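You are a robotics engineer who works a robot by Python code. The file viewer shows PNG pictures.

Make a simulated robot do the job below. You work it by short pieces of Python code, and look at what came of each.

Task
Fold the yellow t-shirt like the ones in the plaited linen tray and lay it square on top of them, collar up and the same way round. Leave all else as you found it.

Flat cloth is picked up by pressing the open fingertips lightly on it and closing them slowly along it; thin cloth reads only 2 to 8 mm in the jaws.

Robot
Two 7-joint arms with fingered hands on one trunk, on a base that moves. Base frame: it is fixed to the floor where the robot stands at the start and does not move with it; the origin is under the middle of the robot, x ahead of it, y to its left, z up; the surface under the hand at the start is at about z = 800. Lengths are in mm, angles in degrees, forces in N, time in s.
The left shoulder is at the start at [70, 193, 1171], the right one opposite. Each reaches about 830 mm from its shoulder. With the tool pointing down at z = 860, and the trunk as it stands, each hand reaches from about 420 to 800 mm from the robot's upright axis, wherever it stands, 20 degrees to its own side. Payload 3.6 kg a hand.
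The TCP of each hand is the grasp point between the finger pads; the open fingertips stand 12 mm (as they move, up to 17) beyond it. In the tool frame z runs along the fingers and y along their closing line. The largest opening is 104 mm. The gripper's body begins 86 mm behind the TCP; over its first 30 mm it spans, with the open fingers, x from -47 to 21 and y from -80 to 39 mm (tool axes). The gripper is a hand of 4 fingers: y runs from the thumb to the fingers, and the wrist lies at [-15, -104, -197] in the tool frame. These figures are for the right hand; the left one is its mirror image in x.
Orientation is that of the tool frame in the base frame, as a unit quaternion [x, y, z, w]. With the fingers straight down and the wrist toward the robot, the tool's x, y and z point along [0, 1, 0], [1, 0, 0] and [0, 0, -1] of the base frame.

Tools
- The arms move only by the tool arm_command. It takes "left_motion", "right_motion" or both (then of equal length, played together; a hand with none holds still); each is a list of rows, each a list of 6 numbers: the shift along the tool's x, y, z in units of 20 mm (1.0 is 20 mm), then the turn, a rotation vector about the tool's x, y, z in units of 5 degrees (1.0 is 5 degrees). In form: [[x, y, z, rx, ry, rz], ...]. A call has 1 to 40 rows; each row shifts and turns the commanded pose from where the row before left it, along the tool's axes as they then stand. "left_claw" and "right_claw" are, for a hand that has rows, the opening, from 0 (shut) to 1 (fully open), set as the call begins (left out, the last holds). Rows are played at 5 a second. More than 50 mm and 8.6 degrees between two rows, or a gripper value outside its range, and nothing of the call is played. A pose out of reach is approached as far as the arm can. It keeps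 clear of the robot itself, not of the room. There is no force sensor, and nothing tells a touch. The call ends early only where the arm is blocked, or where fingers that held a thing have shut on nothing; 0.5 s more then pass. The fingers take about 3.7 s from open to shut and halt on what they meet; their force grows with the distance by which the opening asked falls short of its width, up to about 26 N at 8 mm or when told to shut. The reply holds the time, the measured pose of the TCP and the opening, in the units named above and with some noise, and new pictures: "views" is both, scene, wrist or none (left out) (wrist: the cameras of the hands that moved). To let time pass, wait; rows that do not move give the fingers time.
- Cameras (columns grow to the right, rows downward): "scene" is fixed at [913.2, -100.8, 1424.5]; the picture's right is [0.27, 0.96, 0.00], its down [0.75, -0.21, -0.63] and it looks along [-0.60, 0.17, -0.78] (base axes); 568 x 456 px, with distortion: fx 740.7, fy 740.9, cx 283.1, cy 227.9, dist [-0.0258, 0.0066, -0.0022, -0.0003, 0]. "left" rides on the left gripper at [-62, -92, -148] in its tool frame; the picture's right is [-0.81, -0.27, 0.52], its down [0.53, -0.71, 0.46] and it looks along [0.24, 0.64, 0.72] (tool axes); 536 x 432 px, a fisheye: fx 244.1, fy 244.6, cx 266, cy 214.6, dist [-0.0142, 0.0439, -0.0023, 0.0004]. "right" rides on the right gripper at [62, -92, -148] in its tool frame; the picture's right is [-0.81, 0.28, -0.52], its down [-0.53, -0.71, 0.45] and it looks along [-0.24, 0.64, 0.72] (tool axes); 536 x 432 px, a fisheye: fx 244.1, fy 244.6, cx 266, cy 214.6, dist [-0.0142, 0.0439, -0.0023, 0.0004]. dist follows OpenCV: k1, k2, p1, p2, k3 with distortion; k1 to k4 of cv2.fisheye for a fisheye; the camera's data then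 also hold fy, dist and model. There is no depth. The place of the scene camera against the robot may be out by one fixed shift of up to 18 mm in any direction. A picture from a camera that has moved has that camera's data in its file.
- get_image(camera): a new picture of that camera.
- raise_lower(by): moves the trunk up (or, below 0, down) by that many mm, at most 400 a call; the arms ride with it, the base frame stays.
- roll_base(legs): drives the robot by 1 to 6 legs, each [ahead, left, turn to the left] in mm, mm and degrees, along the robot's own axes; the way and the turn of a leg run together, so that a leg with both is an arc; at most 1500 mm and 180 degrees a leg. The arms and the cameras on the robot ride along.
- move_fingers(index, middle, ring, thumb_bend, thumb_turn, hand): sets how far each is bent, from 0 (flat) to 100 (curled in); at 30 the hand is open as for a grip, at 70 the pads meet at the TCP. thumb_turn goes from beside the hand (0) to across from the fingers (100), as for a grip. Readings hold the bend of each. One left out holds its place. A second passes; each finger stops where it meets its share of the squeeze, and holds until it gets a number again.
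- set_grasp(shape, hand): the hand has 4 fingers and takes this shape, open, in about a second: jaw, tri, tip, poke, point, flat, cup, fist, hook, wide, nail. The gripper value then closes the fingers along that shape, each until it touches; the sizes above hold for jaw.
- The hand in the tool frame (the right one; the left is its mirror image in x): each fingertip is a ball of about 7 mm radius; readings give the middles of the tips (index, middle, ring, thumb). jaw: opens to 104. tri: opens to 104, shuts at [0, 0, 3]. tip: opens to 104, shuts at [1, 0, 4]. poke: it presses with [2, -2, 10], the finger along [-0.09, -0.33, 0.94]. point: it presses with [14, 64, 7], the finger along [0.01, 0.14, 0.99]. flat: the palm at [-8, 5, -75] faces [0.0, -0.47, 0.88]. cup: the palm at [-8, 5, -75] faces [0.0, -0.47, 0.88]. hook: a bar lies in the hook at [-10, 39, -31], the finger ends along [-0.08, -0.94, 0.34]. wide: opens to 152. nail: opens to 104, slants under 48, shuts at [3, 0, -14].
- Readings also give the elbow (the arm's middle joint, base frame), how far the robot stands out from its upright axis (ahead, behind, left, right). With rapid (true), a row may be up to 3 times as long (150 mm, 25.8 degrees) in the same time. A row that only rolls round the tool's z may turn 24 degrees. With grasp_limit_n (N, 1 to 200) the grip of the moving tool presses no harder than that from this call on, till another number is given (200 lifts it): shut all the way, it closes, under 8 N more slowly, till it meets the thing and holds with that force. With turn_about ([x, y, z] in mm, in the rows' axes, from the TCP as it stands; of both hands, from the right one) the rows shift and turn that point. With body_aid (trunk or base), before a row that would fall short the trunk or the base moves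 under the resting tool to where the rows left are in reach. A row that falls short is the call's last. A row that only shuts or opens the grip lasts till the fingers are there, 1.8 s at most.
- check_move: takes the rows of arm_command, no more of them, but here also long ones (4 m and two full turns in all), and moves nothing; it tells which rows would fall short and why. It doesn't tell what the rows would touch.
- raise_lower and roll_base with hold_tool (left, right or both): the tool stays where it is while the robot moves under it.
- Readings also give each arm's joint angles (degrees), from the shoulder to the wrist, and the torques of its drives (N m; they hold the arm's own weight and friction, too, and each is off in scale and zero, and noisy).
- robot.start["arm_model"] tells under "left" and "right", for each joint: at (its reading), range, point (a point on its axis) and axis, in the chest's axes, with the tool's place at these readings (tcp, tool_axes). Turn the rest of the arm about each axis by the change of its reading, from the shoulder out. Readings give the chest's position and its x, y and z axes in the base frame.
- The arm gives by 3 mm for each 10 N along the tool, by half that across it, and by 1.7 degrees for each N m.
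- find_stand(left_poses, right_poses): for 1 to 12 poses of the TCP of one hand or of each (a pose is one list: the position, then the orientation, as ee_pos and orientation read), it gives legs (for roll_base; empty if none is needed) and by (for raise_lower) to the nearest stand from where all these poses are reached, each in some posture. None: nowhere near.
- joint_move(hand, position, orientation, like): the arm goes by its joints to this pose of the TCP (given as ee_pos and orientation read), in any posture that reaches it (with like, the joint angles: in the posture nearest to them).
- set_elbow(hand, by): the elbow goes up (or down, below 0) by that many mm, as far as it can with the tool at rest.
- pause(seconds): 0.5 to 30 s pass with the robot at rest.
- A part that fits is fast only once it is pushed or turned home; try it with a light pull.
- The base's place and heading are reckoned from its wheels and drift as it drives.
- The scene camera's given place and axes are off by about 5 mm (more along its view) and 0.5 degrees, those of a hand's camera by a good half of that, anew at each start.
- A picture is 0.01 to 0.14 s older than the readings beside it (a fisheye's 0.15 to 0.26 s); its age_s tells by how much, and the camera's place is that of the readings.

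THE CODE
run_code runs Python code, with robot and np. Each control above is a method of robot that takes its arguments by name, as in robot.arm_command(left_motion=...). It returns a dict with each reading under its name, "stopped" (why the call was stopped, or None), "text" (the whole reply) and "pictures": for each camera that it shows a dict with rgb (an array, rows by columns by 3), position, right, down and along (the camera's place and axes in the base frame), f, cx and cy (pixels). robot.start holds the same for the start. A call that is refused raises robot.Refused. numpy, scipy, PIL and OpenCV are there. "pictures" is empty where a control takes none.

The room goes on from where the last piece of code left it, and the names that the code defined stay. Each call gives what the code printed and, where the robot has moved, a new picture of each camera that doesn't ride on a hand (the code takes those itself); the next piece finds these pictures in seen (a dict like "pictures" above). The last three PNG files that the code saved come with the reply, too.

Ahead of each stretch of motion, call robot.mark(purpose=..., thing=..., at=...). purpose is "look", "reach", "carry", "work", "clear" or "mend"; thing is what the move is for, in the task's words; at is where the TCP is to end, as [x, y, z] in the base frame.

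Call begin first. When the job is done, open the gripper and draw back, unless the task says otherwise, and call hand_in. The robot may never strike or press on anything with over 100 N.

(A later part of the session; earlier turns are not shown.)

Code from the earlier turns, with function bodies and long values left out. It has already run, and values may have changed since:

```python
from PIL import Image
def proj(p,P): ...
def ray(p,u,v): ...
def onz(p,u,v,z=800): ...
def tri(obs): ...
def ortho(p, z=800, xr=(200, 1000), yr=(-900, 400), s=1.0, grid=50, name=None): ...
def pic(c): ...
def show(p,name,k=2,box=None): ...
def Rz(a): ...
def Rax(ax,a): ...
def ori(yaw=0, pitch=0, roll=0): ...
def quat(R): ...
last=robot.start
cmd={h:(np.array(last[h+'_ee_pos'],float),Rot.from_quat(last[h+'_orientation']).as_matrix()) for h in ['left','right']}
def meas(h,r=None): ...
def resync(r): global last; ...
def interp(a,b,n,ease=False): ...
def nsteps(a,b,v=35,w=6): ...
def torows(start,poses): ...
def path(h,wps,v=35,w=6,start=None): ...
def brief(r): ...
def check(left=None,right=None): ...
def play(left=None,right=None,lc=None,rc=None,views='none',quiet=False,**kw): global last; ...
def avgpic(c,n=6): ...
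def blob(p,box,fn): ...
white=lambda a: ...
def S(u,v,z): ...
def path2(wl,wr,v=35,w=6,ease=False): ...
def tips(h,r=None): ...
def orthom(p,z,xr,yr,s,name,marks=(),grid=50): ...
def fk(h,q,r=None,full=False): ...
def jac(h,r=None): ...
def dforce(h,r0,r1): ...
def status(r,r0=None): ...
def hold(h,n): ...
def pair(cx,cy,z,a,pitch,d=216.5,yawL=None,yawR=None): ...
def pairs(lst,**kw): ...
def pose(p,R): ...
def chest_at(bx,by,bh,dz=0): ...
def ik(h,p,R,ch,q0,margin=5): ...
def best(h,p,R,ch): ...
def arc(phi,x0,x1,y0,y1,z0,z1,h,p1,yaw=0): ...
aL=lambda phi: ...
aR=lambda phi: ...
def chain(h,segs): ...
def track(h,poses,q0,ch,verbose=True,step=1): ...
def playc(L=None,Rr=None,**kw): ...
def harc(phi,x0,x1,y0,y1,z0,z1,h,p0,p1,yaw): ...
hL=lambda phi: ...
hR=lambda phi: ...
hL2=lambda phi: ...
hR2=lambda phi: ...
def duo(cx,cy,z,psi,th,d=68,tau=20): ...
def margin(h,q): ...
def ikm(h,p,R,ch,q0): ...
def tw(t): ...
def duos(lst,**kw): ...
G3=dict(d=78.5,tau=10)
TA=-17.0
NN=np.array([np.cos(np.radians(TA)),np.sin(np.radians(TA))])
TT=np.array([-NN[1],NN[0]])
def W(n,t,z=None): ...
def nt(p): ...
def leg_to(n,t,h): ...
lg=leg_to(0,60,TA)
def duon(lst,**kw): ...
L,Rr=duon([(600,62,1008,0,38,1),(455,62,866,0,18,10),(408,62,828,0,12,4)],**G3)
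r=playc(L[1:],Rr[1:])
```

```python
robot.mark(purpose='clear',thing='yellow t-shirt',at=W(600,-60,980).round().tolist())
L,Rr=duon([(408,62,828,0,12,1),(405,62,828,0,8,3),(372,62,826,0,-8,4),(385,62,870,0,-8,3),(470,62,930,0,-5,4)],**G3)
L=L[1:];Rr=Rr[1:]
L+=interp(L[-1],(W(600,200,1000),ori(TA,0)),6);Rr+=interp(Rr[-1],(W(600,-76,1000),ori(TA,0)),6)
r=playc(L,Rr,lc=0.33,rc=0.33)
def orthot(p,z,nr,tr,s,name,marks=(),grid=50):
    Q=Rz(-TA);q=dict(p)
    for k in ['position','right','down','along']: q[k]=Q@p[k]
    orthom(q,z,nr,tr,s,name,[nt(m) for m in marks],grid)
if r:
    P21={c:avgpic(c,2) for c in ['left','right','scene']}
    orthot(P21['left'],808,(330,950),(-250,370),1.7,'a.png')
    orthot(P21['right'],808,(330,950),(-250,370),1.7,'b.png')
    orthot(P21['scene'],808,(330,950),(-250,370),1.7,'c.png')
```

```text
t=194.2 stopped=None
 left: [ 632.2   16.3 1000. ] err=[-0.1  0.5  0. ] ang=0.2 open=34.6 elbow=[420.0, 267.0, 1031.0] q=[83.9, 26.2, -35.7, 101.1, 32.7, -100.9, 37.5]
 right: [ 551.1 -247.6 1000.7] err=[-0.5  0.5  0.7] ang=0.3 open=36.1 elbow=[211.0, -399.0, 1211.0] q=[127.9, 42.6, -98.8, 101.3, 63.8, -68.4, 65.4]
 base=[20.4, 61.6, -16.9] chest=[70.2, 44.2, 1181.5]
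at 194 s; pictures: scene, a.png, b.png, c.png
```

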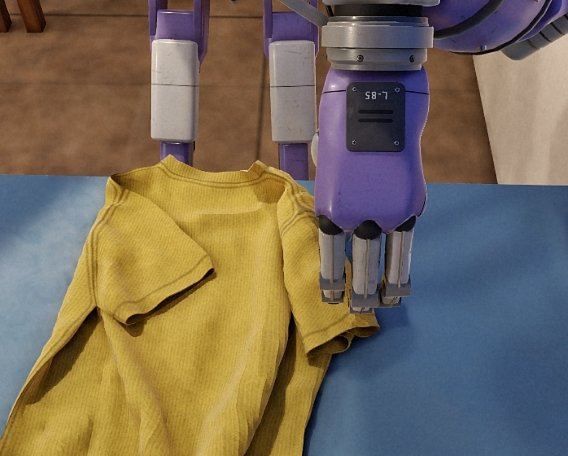

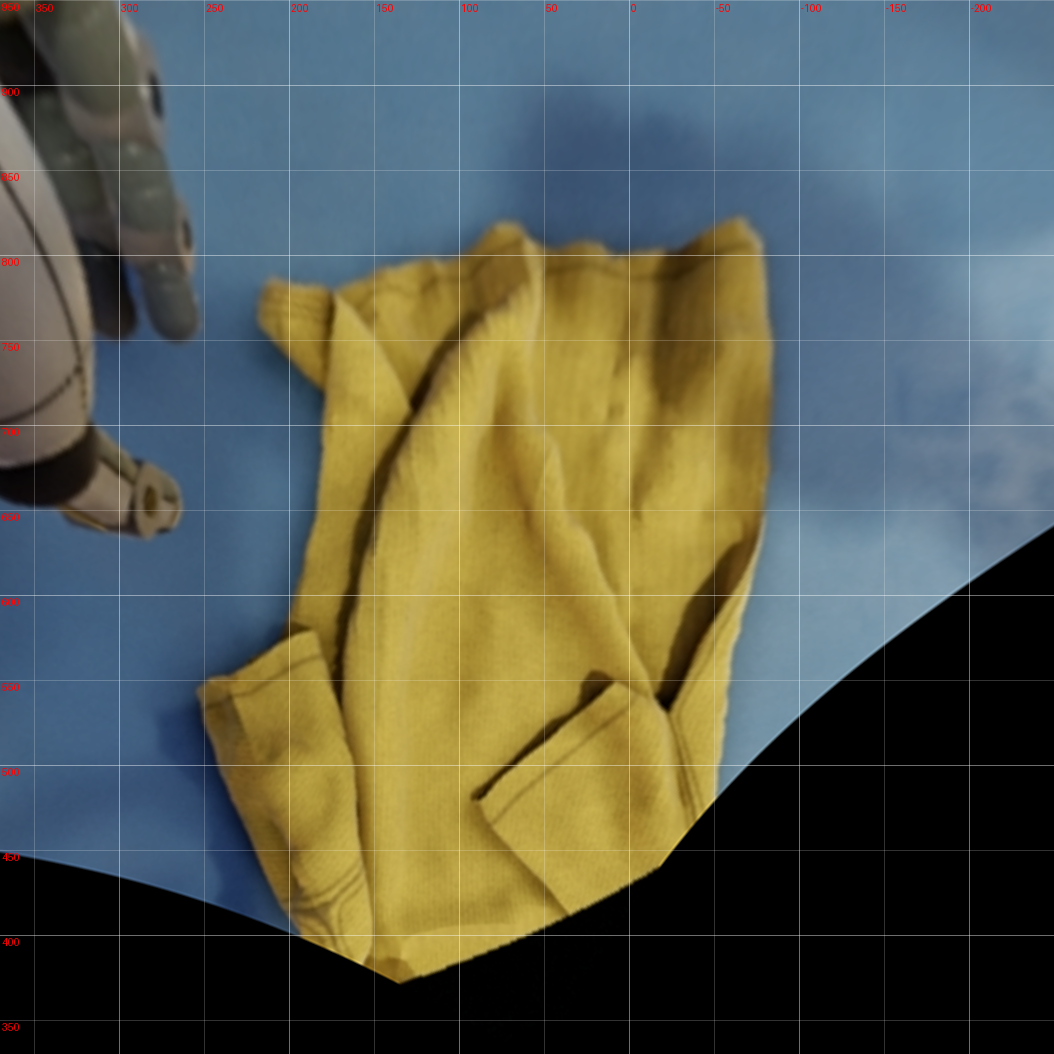

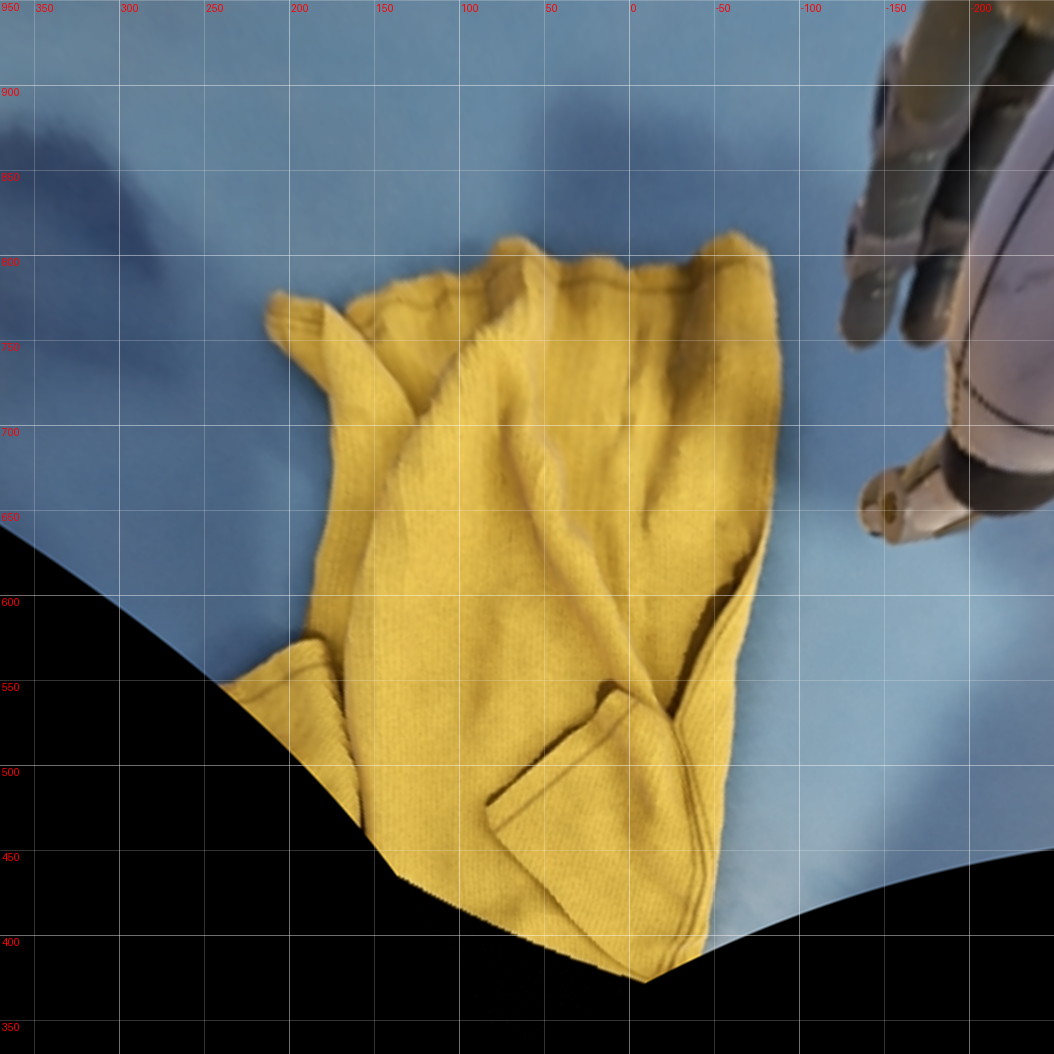

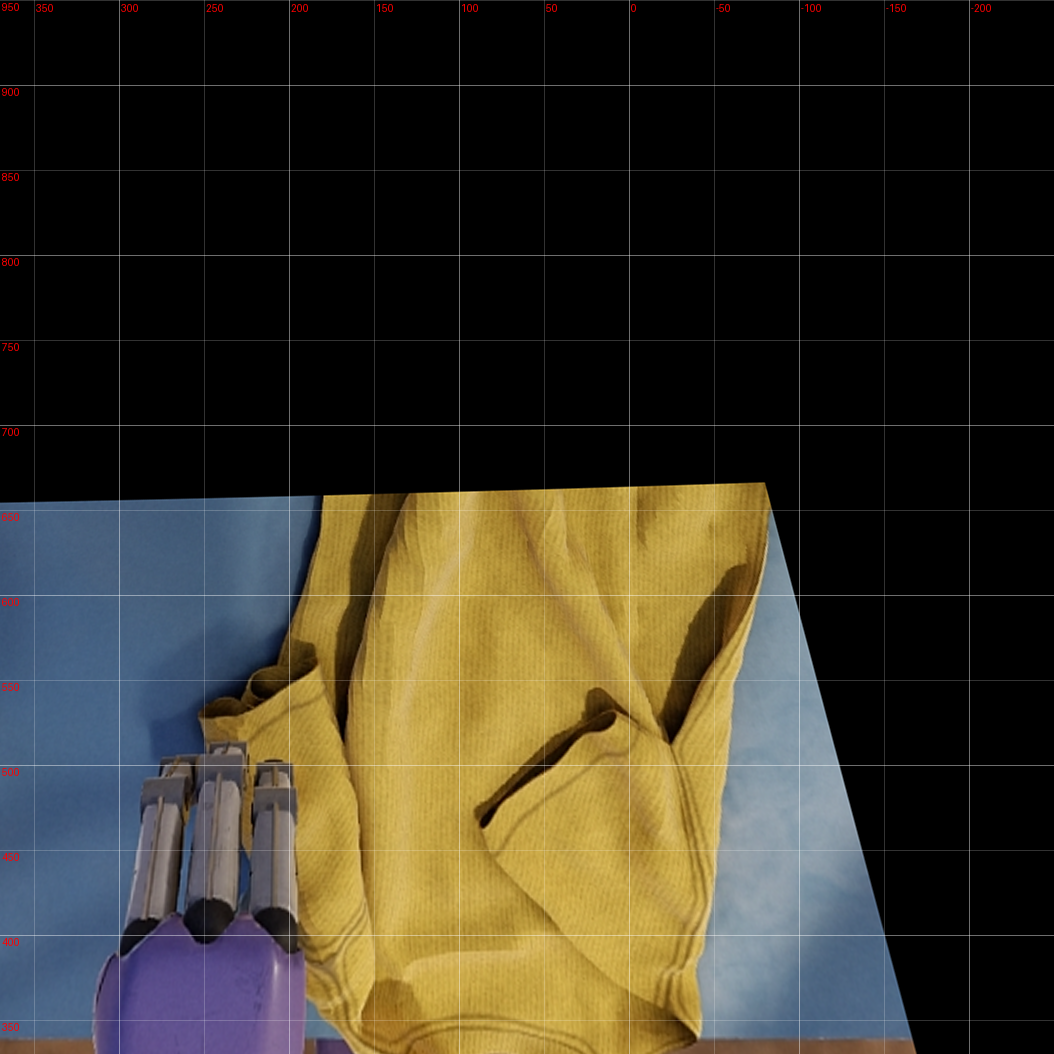

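```python
robot.mark(purpose='reach',thing='yellow t-shirt, hem corners',at=W(785,-70,812).round().tolist())
r=robot.roll_base(legs=[[80,0,0]]);resync(r)
L=chain('left',[(W(765,225,900),ori(TA),6)]);Rr=chain('right',[(W(790,-110,900),ori(TA),6)])
r=playc(L,Rr,lc=0.4,rc=0.5)
if r:
    P22={c:avgpic(c,3) for c in ['left','right']}
    orthot(P22['left'],812,(600,900),(-150,270),2.6,'a.png')
    orthot(P22['right'],812,(600,900),(-150,270),2.6,'b.png')
    show(P22['right'],'c.png',2)
```

```text
t=197.2 stopped=None
 left: [797.1  -7.5 900.5] err=[-0.3  1.   0.5] ang=0.2 open=40.7 elbow=[493.0, 221.0, 1018.0] q=[82.4, 21.9, -38.1, 74.3, 28.6, -77.4, 27.4]
 right: [ 723.5 -335.5  900.3] err=[0.2 0.7 0.3] ang=0.3 open=51.3 elbow=[341.0, -377.0, 1152.0] q=[115.0, 30.1, -99.8, 64.6, 66.5, -50.0, 46.3]
 base=[97.7, 34.9, -17.1] chest=[147.3, 20.8, 1180.9]
at 197 s; pictures: scene, a.png, b.png, c.png
```

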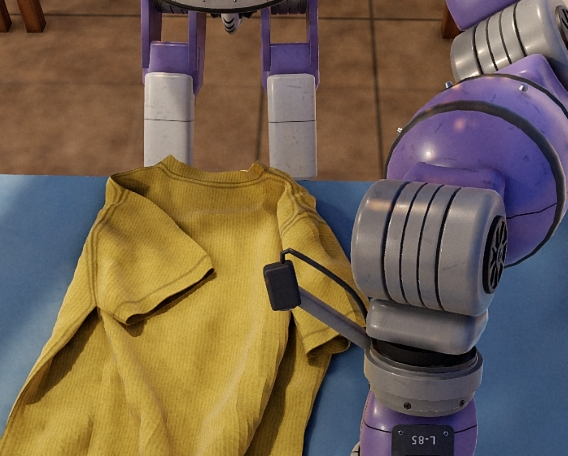

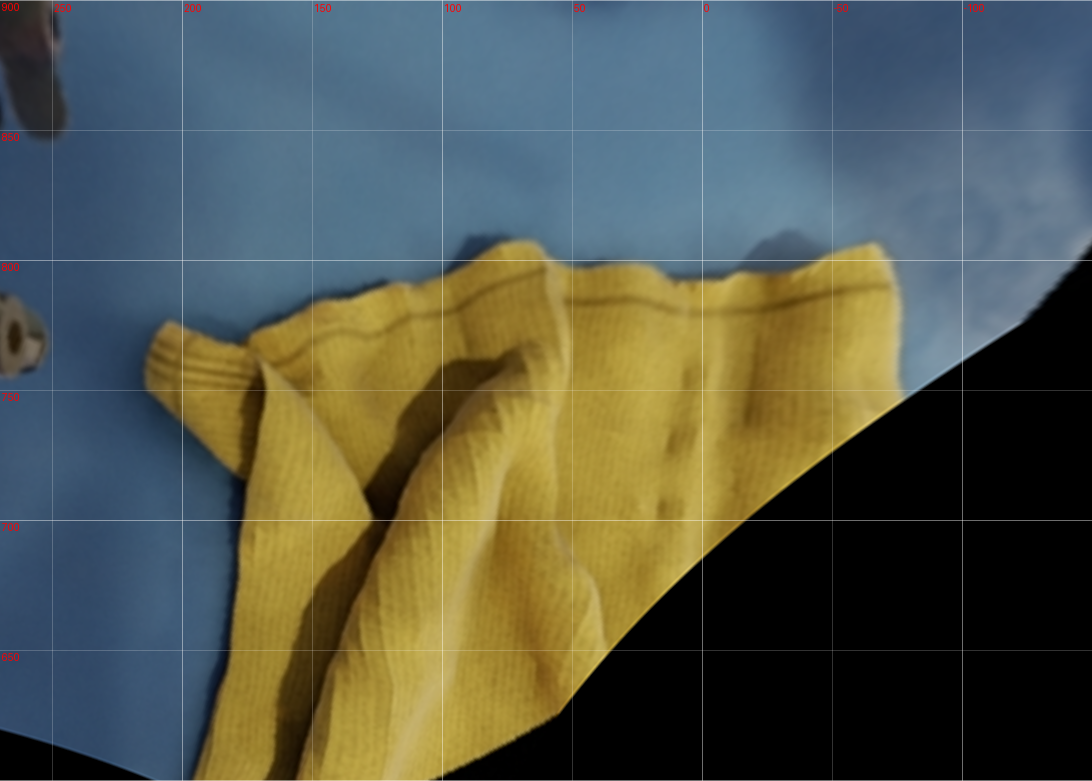

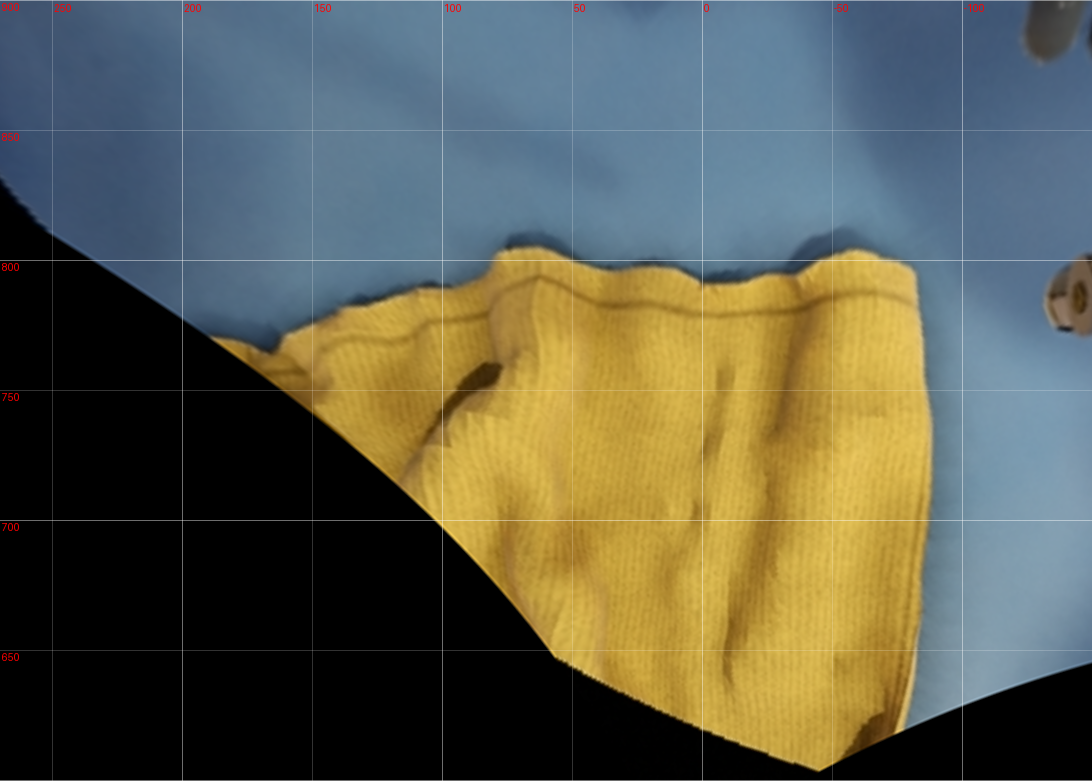

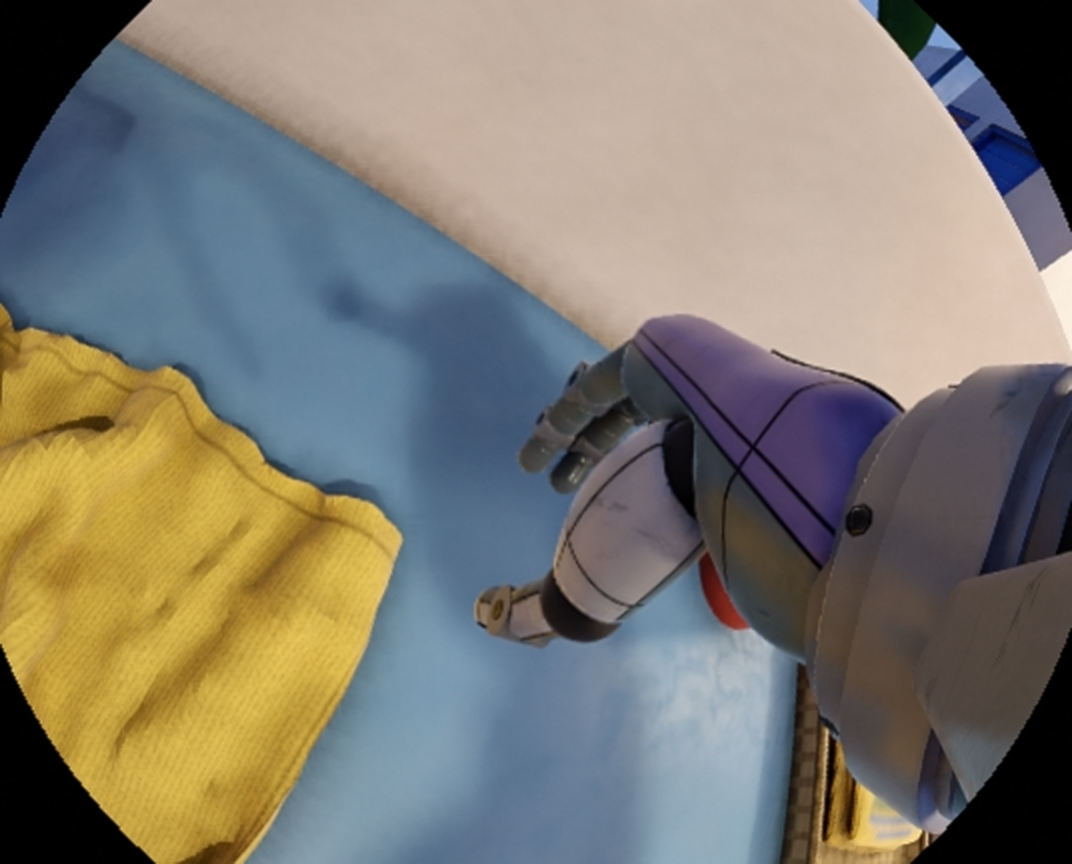

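```python
L=chain('left',[(W(756,195,845),ori(TA),3),(W(756,195,822),ori(TA),2),(W(756,195,811),ori(TA),2)])
Rr=chain('right',[(W(776,-67,850),ori(TA),3),(W(776,-67,824),ori(TA),2),(W(776,-67,811),ori(TA),2)])
r=playc(L,Rr,lc=0.3,rc=0.38,quiet=True);status(last)
Pa={c:pic(c) for c in ['left','right']}
L=chain('left',[(W(752,195,811),ori(TA),5),(W(752,195,811),ori(TA),4)]);Rr=chain('right',[(W(771,-67,811),ori(TA),5),(W(771,-67,811),ori(TA),4)])
r=playc(L,Rr,lc=0,rc=0,quiet=True);status(last)
Pb={c:pic(c) for c in ['left','right']}
def quad(ps,boxes,name,k=2.2):
    ims=[Image.fromarray(p['rgb']).crop(b).resize((int((b[2]-b[0])*k),int((b[3]-b[1])*k)),Image.LANCZOS) for p,b in zip(ps,boxes)]
    w,h=ims[0].size;I=Image.new('RGB',(2*w,h*((len(ims)+1)//2)))
    for i,m in enumerate(ims): I.paste(m,((i%2)*w,(i//2)*h))
    I.save(name)
BL=(180,150,420,370);BR=(116,150,356,370)
quad([Pa['left'],Pa['right'],Pb['left'],Pb['right']],[BL,BR,BL,BR],'a.png')
```

```text
left [779.3 -33.7 812.1] err [-0.7  0.9  1.1] open 31.9 tipz [807.6 808.  811.1 809.5] F 
  right [ 722.5 -290.8  813.2] err [-0.   0.2  2.2] open 39.5 tipz [809.5 809.5 812.5 809.8] F 
  left [775.8 -32.4 812.5] err [-0.4  1.   1.5] open 0.0 tipz [809.2 808.7 812.7 809.7] F 
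  right [ 717.6 -289.1  813.8] err [-0.1  0.4  2.8] open 0.0 tipz [809.4 811.1 813.6 811.7] F
at 201 s; pictures: scene, a.png
```

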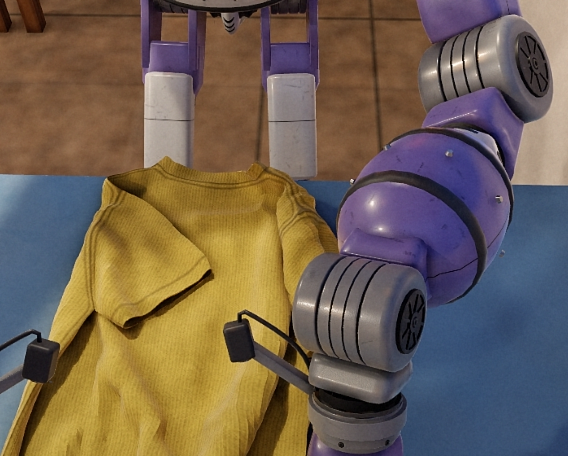

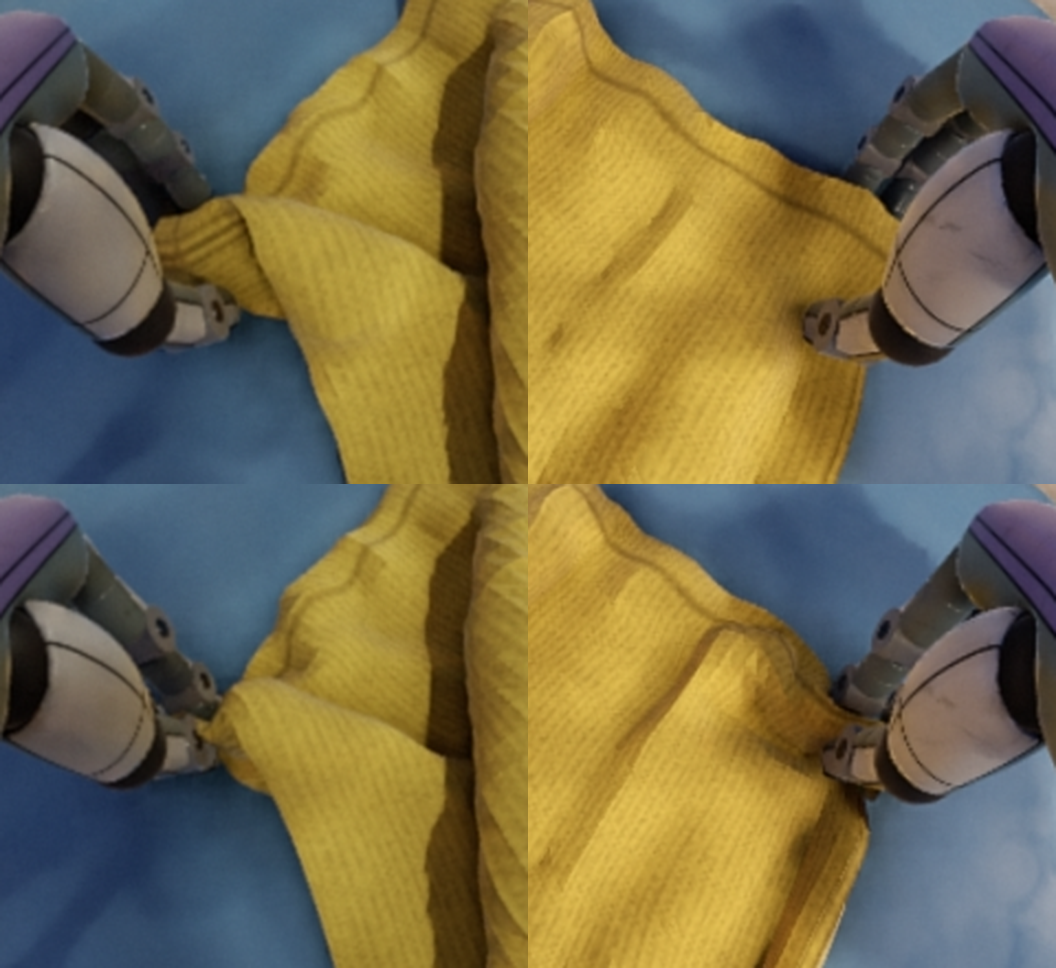

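```python
robot.mark(purpose='work',thing='yellow t-shirt, spread the hem',at=W(800,-100,850).round().tolist())
L=chain('left',[(W(756,198,850),ori(TA),3),(W(795,225,880),ori(TA,8),5)])
Rr=chain('right',[(W(772,-70,850),ori(TA),3),(W(795,-100,880),ori(TA,8),5)])
r=playc(L,Rr)
if r:
    P23={c:pic(c) for c in ['left','right']}
    show(P23['left'],'a.png',2);show(P23['right'],'b.png',2)
```

```text
t=203.5 stopped=None
 left: [825.5 -17.  881.1] err=[-0.5  0.3  1.1] ang=0.2 open=0.0 elbow=[486.0, 218.0, 1007.0] q=[80.0, 21.0, -39.2, 70.8, 22.9, -64.8, 29.0]
 right: [ 731.  -327.7  880.8] err=[-0.   0.4  0.8] ang=0.1 open=0.0 elbow=[334.0, -383.0, 1138.0] q=[112.0, 31.6, -101.6, 70.5, 50.5, -44.3, 60.9]
 base=[97.6, 34.9, -17.1] chest=[147.2, 20.7, 1181.6]
at 204 s; pictures: scene, a.png, b.png
```

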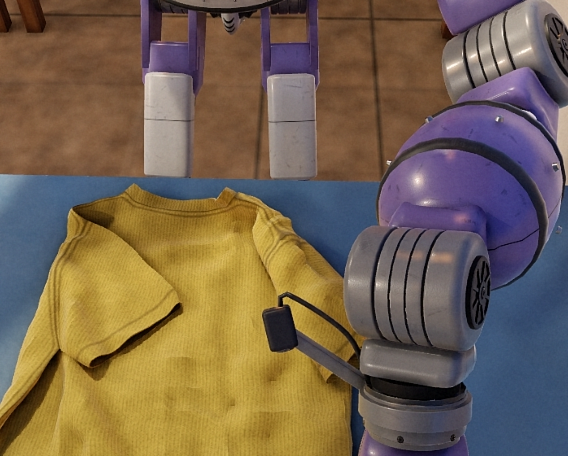

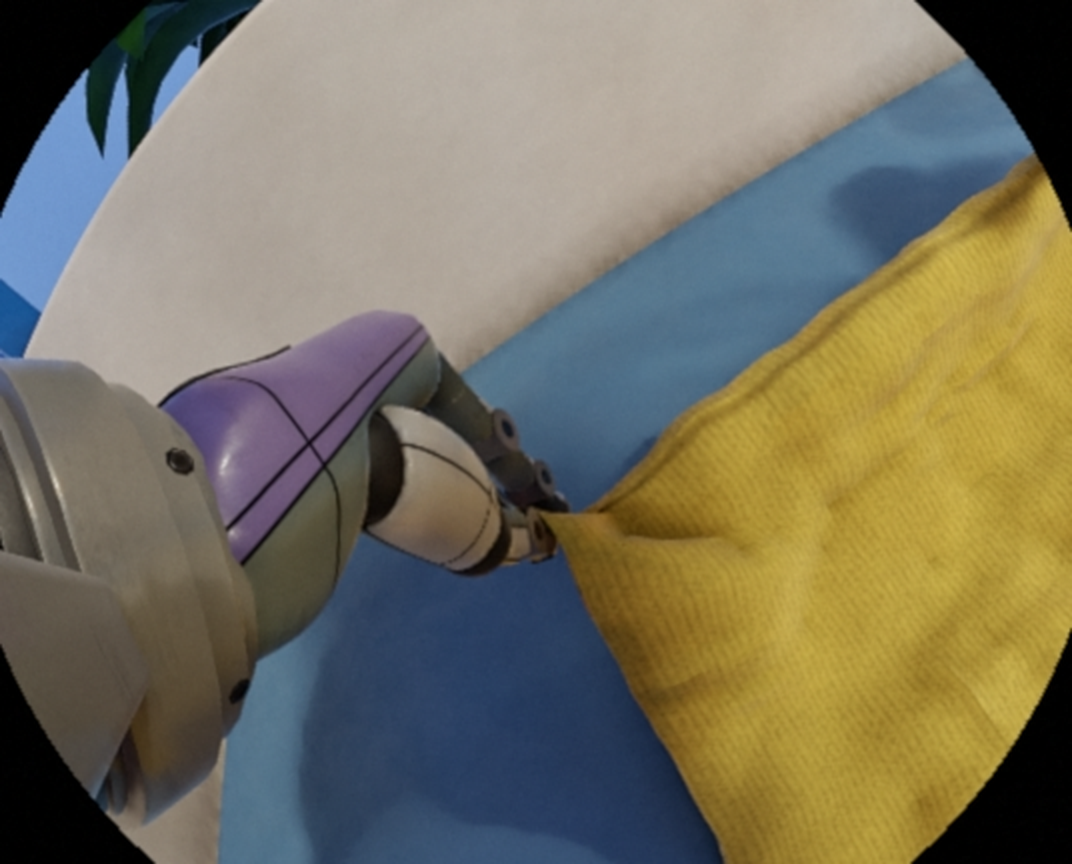

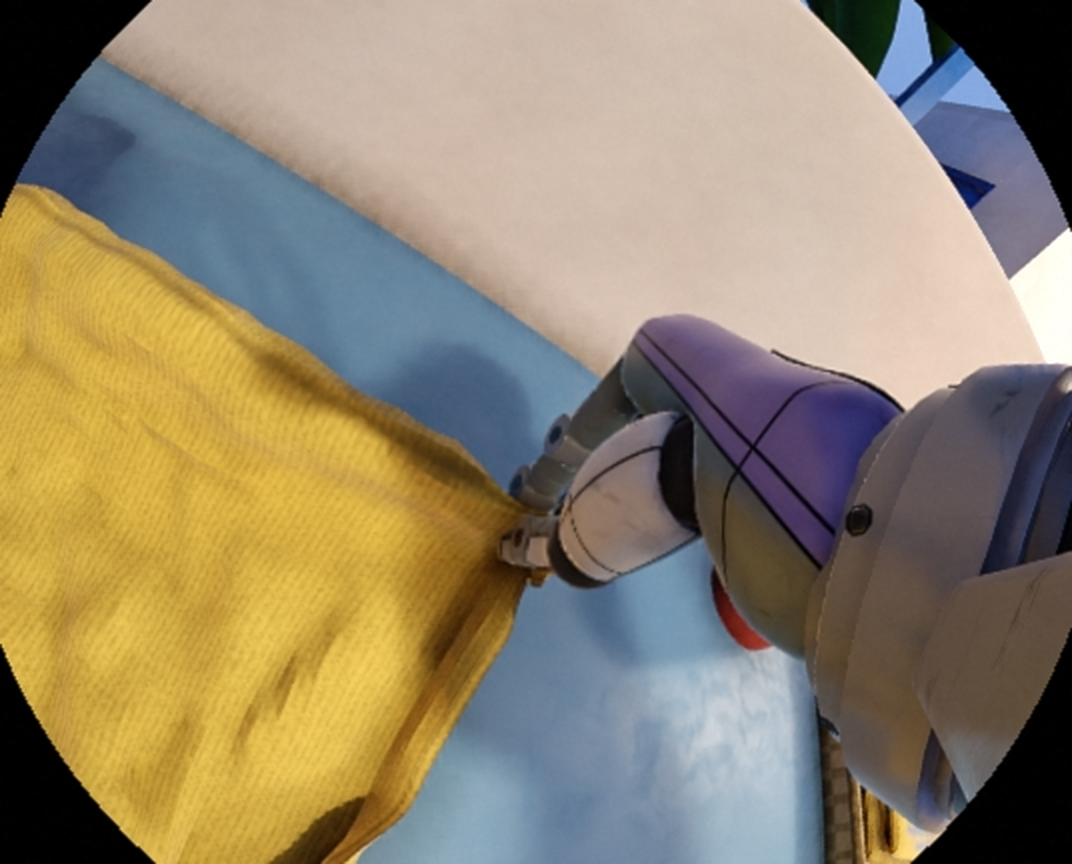

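```python
L=chain('left',[(W(812,208,850),ori(TA,5),3),(W(815,203,820),ori(TA,0),3)])
Rr=chain('right',[(W(812,-122,850),ori(TA,5),3),(W(815,-129,820),ori(TA,0),3)])
r=playc(L,Rr,quiet=True)
robot.mark(purpose='clear',thing='yellow t-shirt, hem',at=W(700,-150,960).round().tolist())
L=chain('left',[(W(815,205,821),ori(TA,0),3),(W(815,225,860),ori(TA,0),3),(W(680,250,975),ori(TA,0),6)])
Rr=chain('right',[(W(815,-131,821),ori(TA,0),3),(W(815,-150,860),ori(TA,0),3),(W(680,-170,975),ori(TA,0),6)])
r=playc(L,Rr,lc=0.35,rc=0.35)
if r:
    P24={c:avgpic(c,2) for c in ['left','right','scene']}
    orthot(P24['left'],808,(330,950),(-280,340),1.7,'a.png')
    orthot(P24['right'],808,(330,950),(-280,340),1.7,'b.png')
    orthot(P24['scene'],808,(330,700),(-150,340),2.2,'c.png')
```

```text
t=209.3 stopped=None
 left: [722.5  41.5 975.9] err=[-0.9  1.2  0.9] ang=0.2 open=37.2 elbow=[481.0, 284.0, 1020.0] q=[78.5, 33.0, -32.4, 102.4, 35.0, -95.3, 33.8]
 right: [ 599.8 -361.3  975.9] err=[-0.8  0.1  0.9] ang=0.2 open=38.0 elbow=[229.0, -456.0, 1195.0] q=[125.9, 55.2, -100.7, 101.3, 64.2, -60.8, 54.5]
 base=[97.6, 34.9, -17.1] chest=[147.0, 20.8, 1181.7]
at 209 s; pictures: scene, a.png, b.png, c.png
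```

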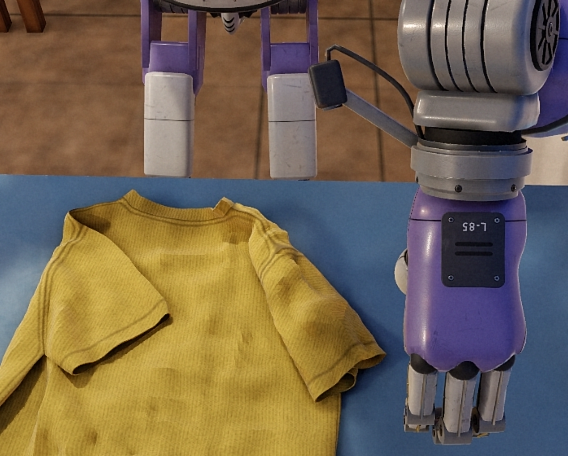

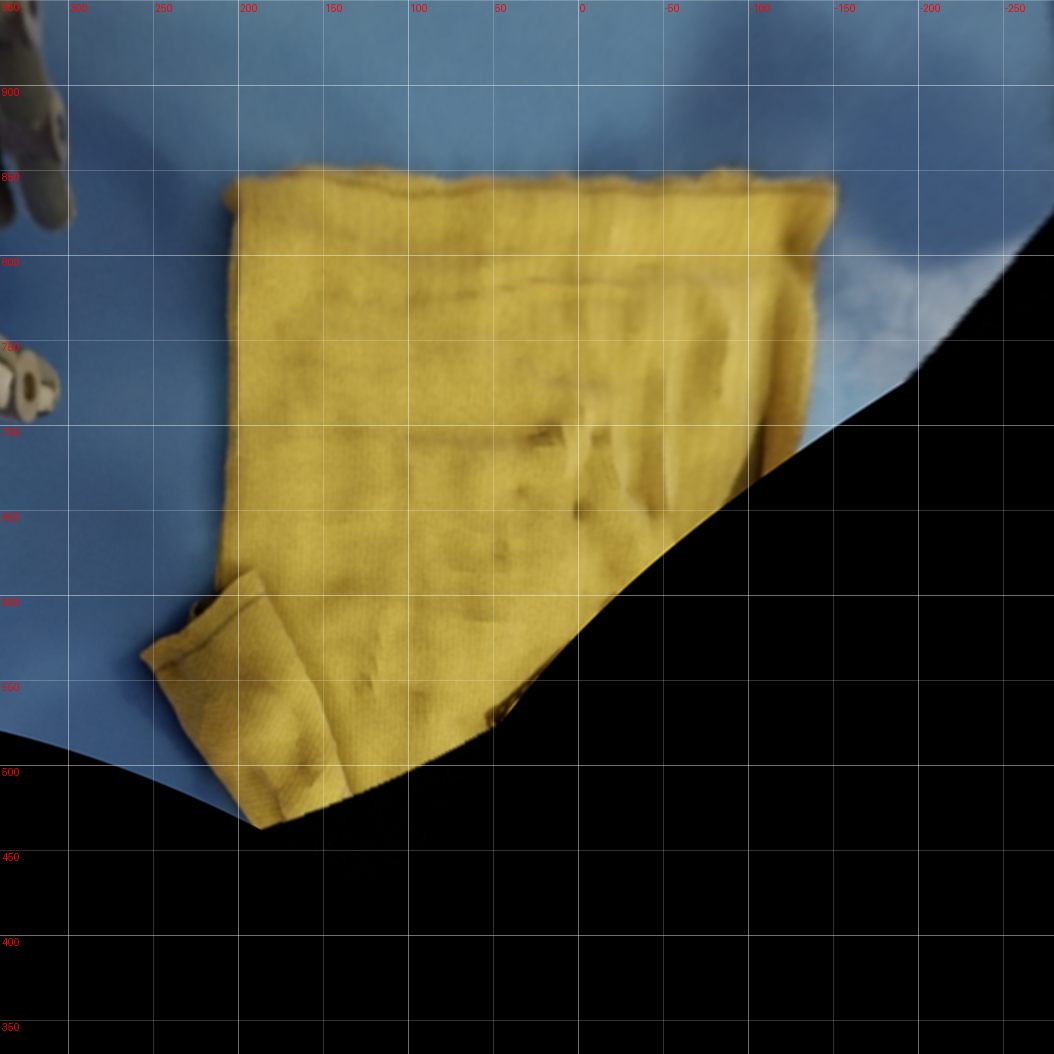

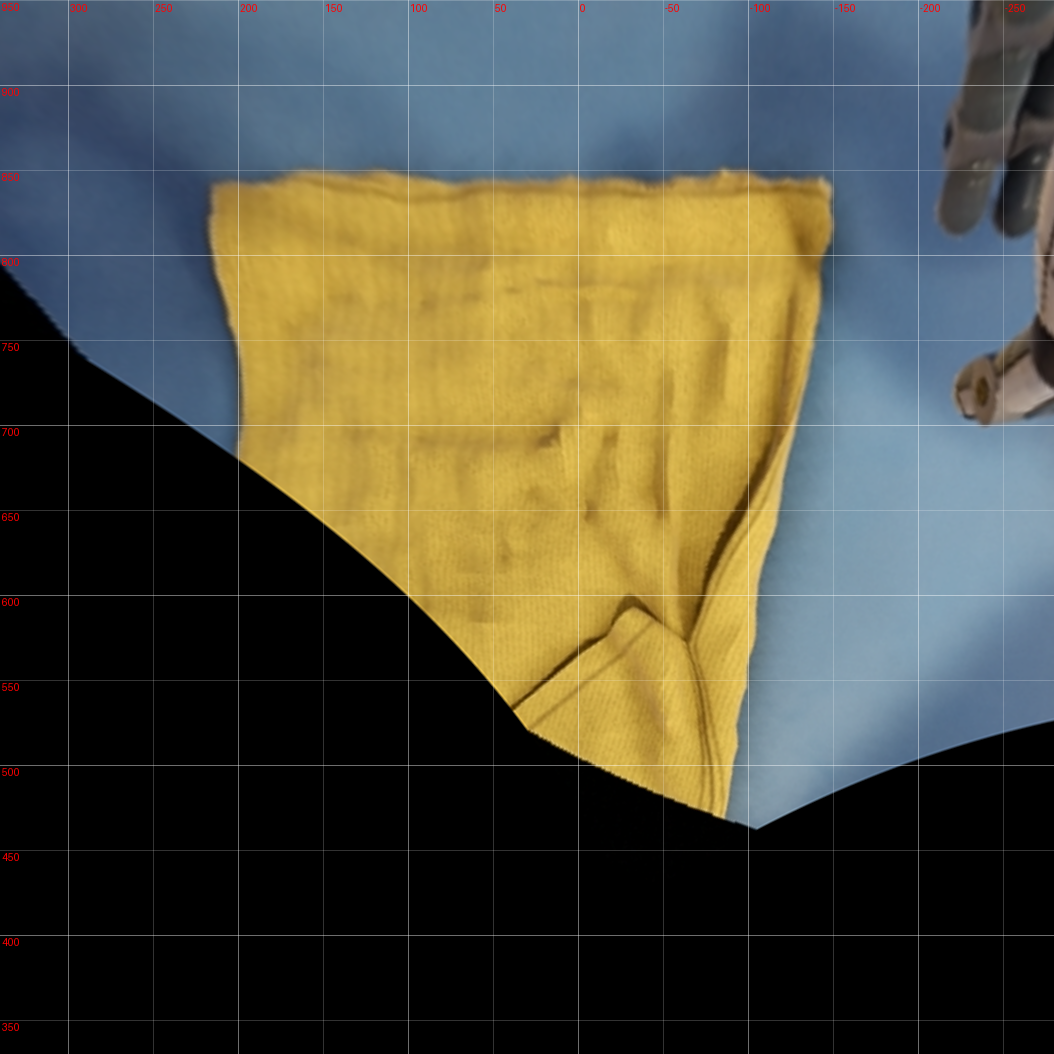

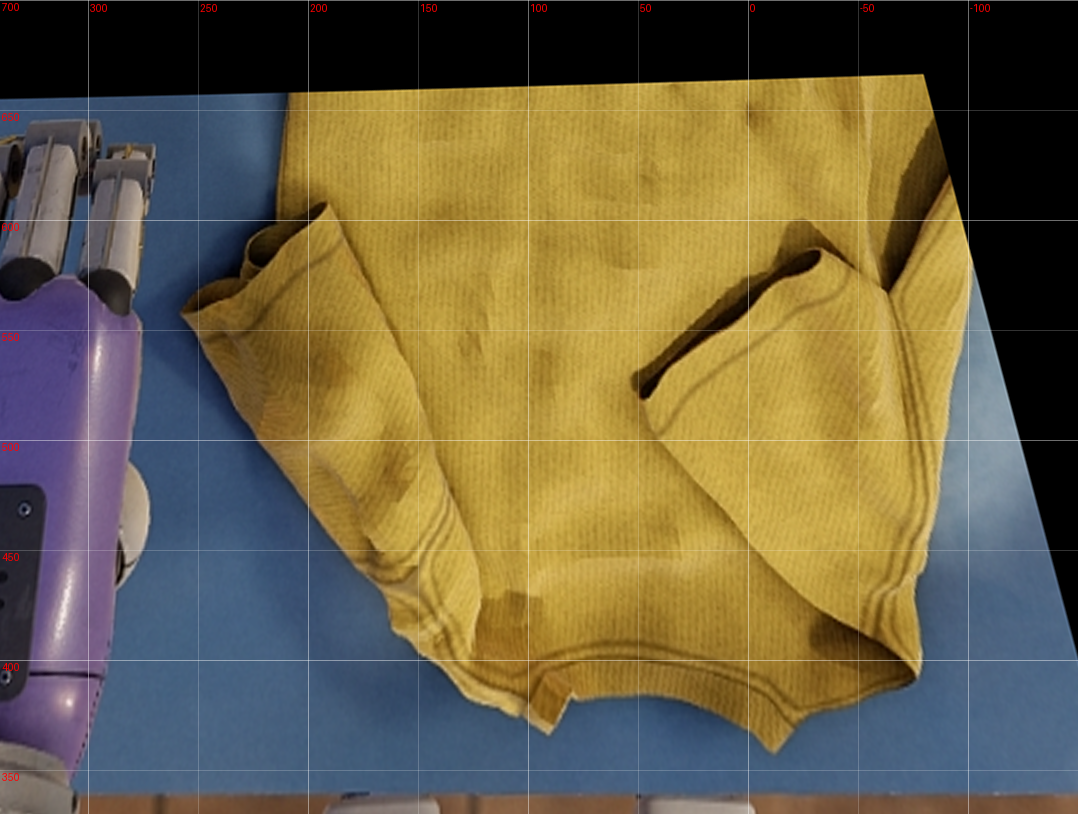

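```python
robot.mark(purpose='reach',thing='yellow t-shirt, right sleeve tip and hem corner',at=W(805,-135,812).round().tolist())
r=robot.roll_base(legs=[[32,0,0]]);resync(r)
L=chain('left',[(W(522,60,880),ori(TA-72),12)]);Rr=chain('right',[(W(800,-135,880),ori(TA+62),12)])
Lx=[(W(520,35,815),ori(TA-72)),(W(500,80,860),ori(TA-72)),(W(485,105,825),ori(TA-72))]
Rx=[(W(803,-133,811),ori(TA+62)),(W(803,-70,860),ori(TA+62)),(W(803,-5,825),ori(TA+62))]
print(check(L+Lx,Rr+Rx).split('\nleft fingertips')[0])
r=playc(L,Rr,lc=0.23,rc=0.28)
if r:
    P25={c:avgpic(c,2) for c in ['left','right','scene']}
    orthot(P25['left'],812,(380,680),(-150,200),3,'a.png',tips('left'))
    orthot(P25['right'],808,(600,900),(-200,150),3,'b.png',tips('right'))
    show(P25['left'],'c.png',2)
```

```text
right hand would fall short: row 13 (row 13: the arm is stretched; short by 40.0 mm and 0.0 degrees; another posture of the arm reaches the last pose; with body_aid the robot looks for a place from which the rows are in reach)
t=213.6 stopped=None
 left: [516.4 -95.2 879.8] err=[-0.3  0.  -0.2] ang=0.3 open=23.2 elbow=[467.0, 266.0, 959.0] q=[64.5, 29.5, -46.8, 121.0, 57.8, -81.1, -7.1]
 right: [ 726.1 -363.   879.3] err=[ 0.5 -0.  -0.7] ang=0.1 open=27.7 elbow=[393.0, -352.0, 1119.0] q=[106.6, 22.4, -82.1, 26.1, 116.5, -65.3, -68.4]
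 base=[127.1, 31.6, -17.1] chest=[177.6, 11.4, 1182.4]
at 214 s; pictures: scene, a.png, b.png, c.png
```

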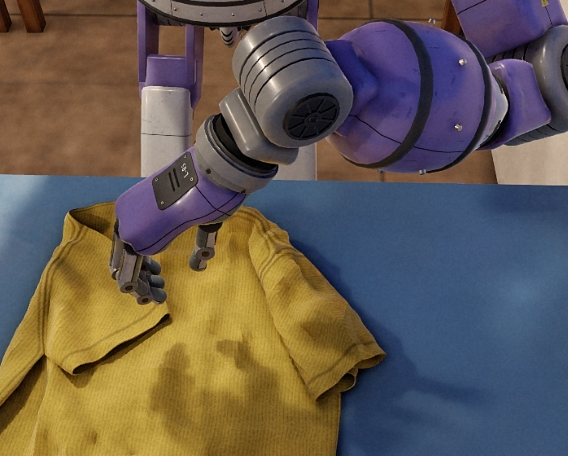

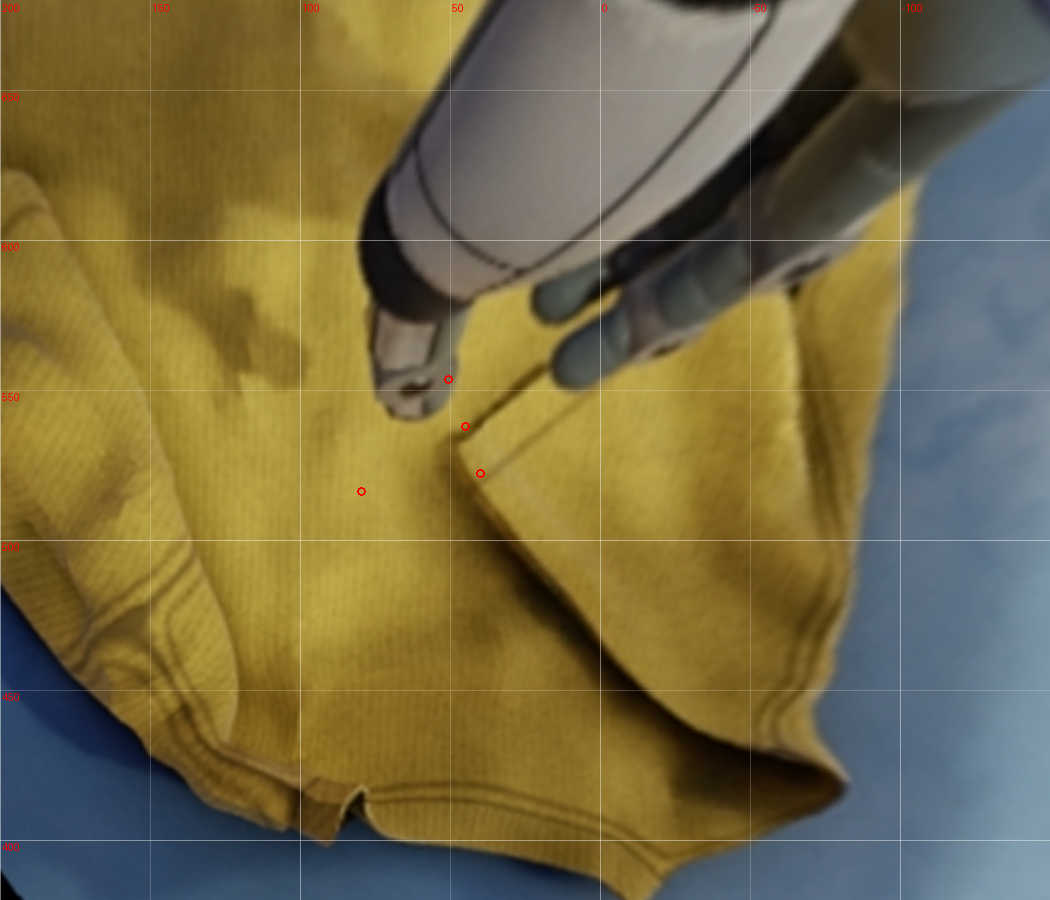

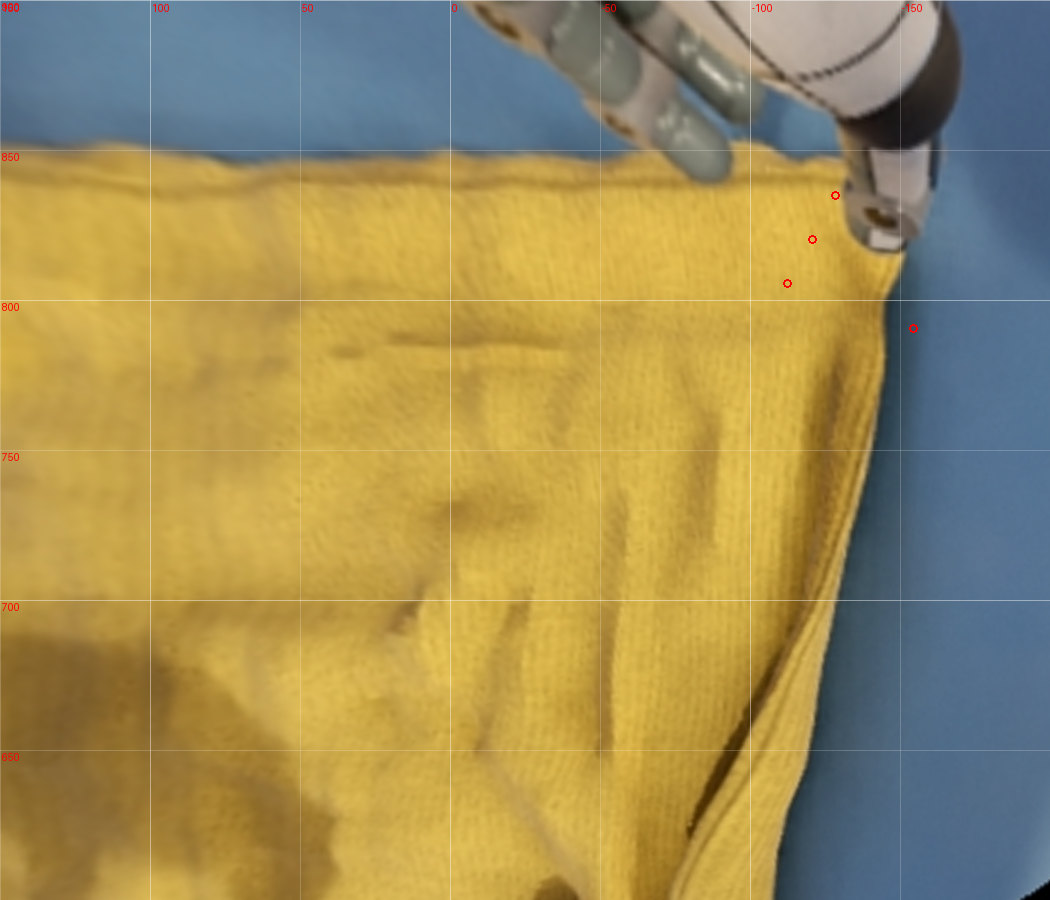

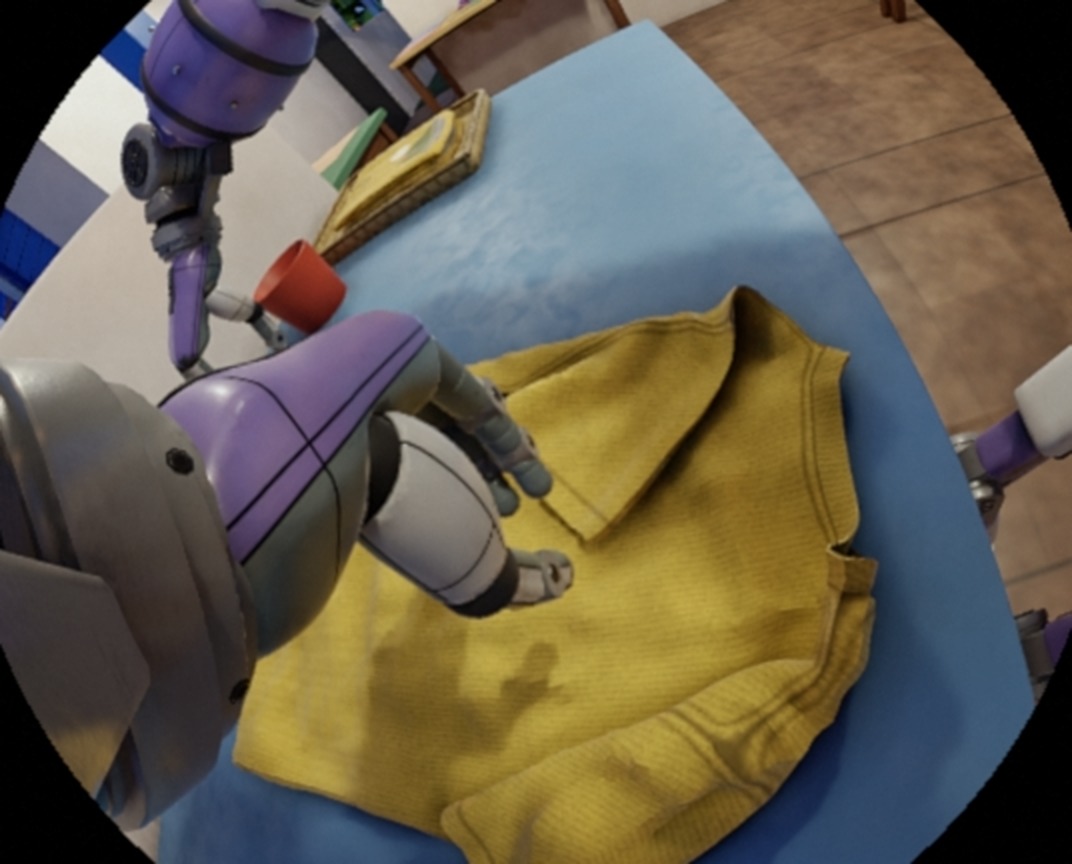

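```python
print('tip',nt(tri([(P25['left'],293,271),(P25['scene'],170,315)])[0]))
for yaw in [62,50,40,30]:
    for n in [805,790,775]:
        Rx=chain('right',[(W(n,-133,850),ori(TA+yaw),4),(W(n,-133,811),ori(TA+yaw),3),(W(n,-70,860),ori(TA+yaw),3),(W(n,-5,822),ori(TA+yaw),3),(W(n,35,822),ori(TA+yaw),2)])
        print(yaw,n,check(None,Rx).split('\n')[0][:150])
```

```text
tip [527.87391605  52.17963356 819.75376396]
62 805 right hand would fall short: row 4, 5, 6, 7 (row 4: the arm is stretched; short by 8.0 mm and 0.0 degrees; the last pose is in reach with the trunk mo
62 790 every row is in reach
62 775 every row is in reach
50 805 every row is in reach
50 790 every row is in reach
50 775 every row is in reach
40 805 every row is in reach
40 790 every row is in reach
40 775 every row is in reach
30 805 every row is in reach
30 790 every row is in reach
30 775 every row is in reach
at 214 s; pictures: scene
```

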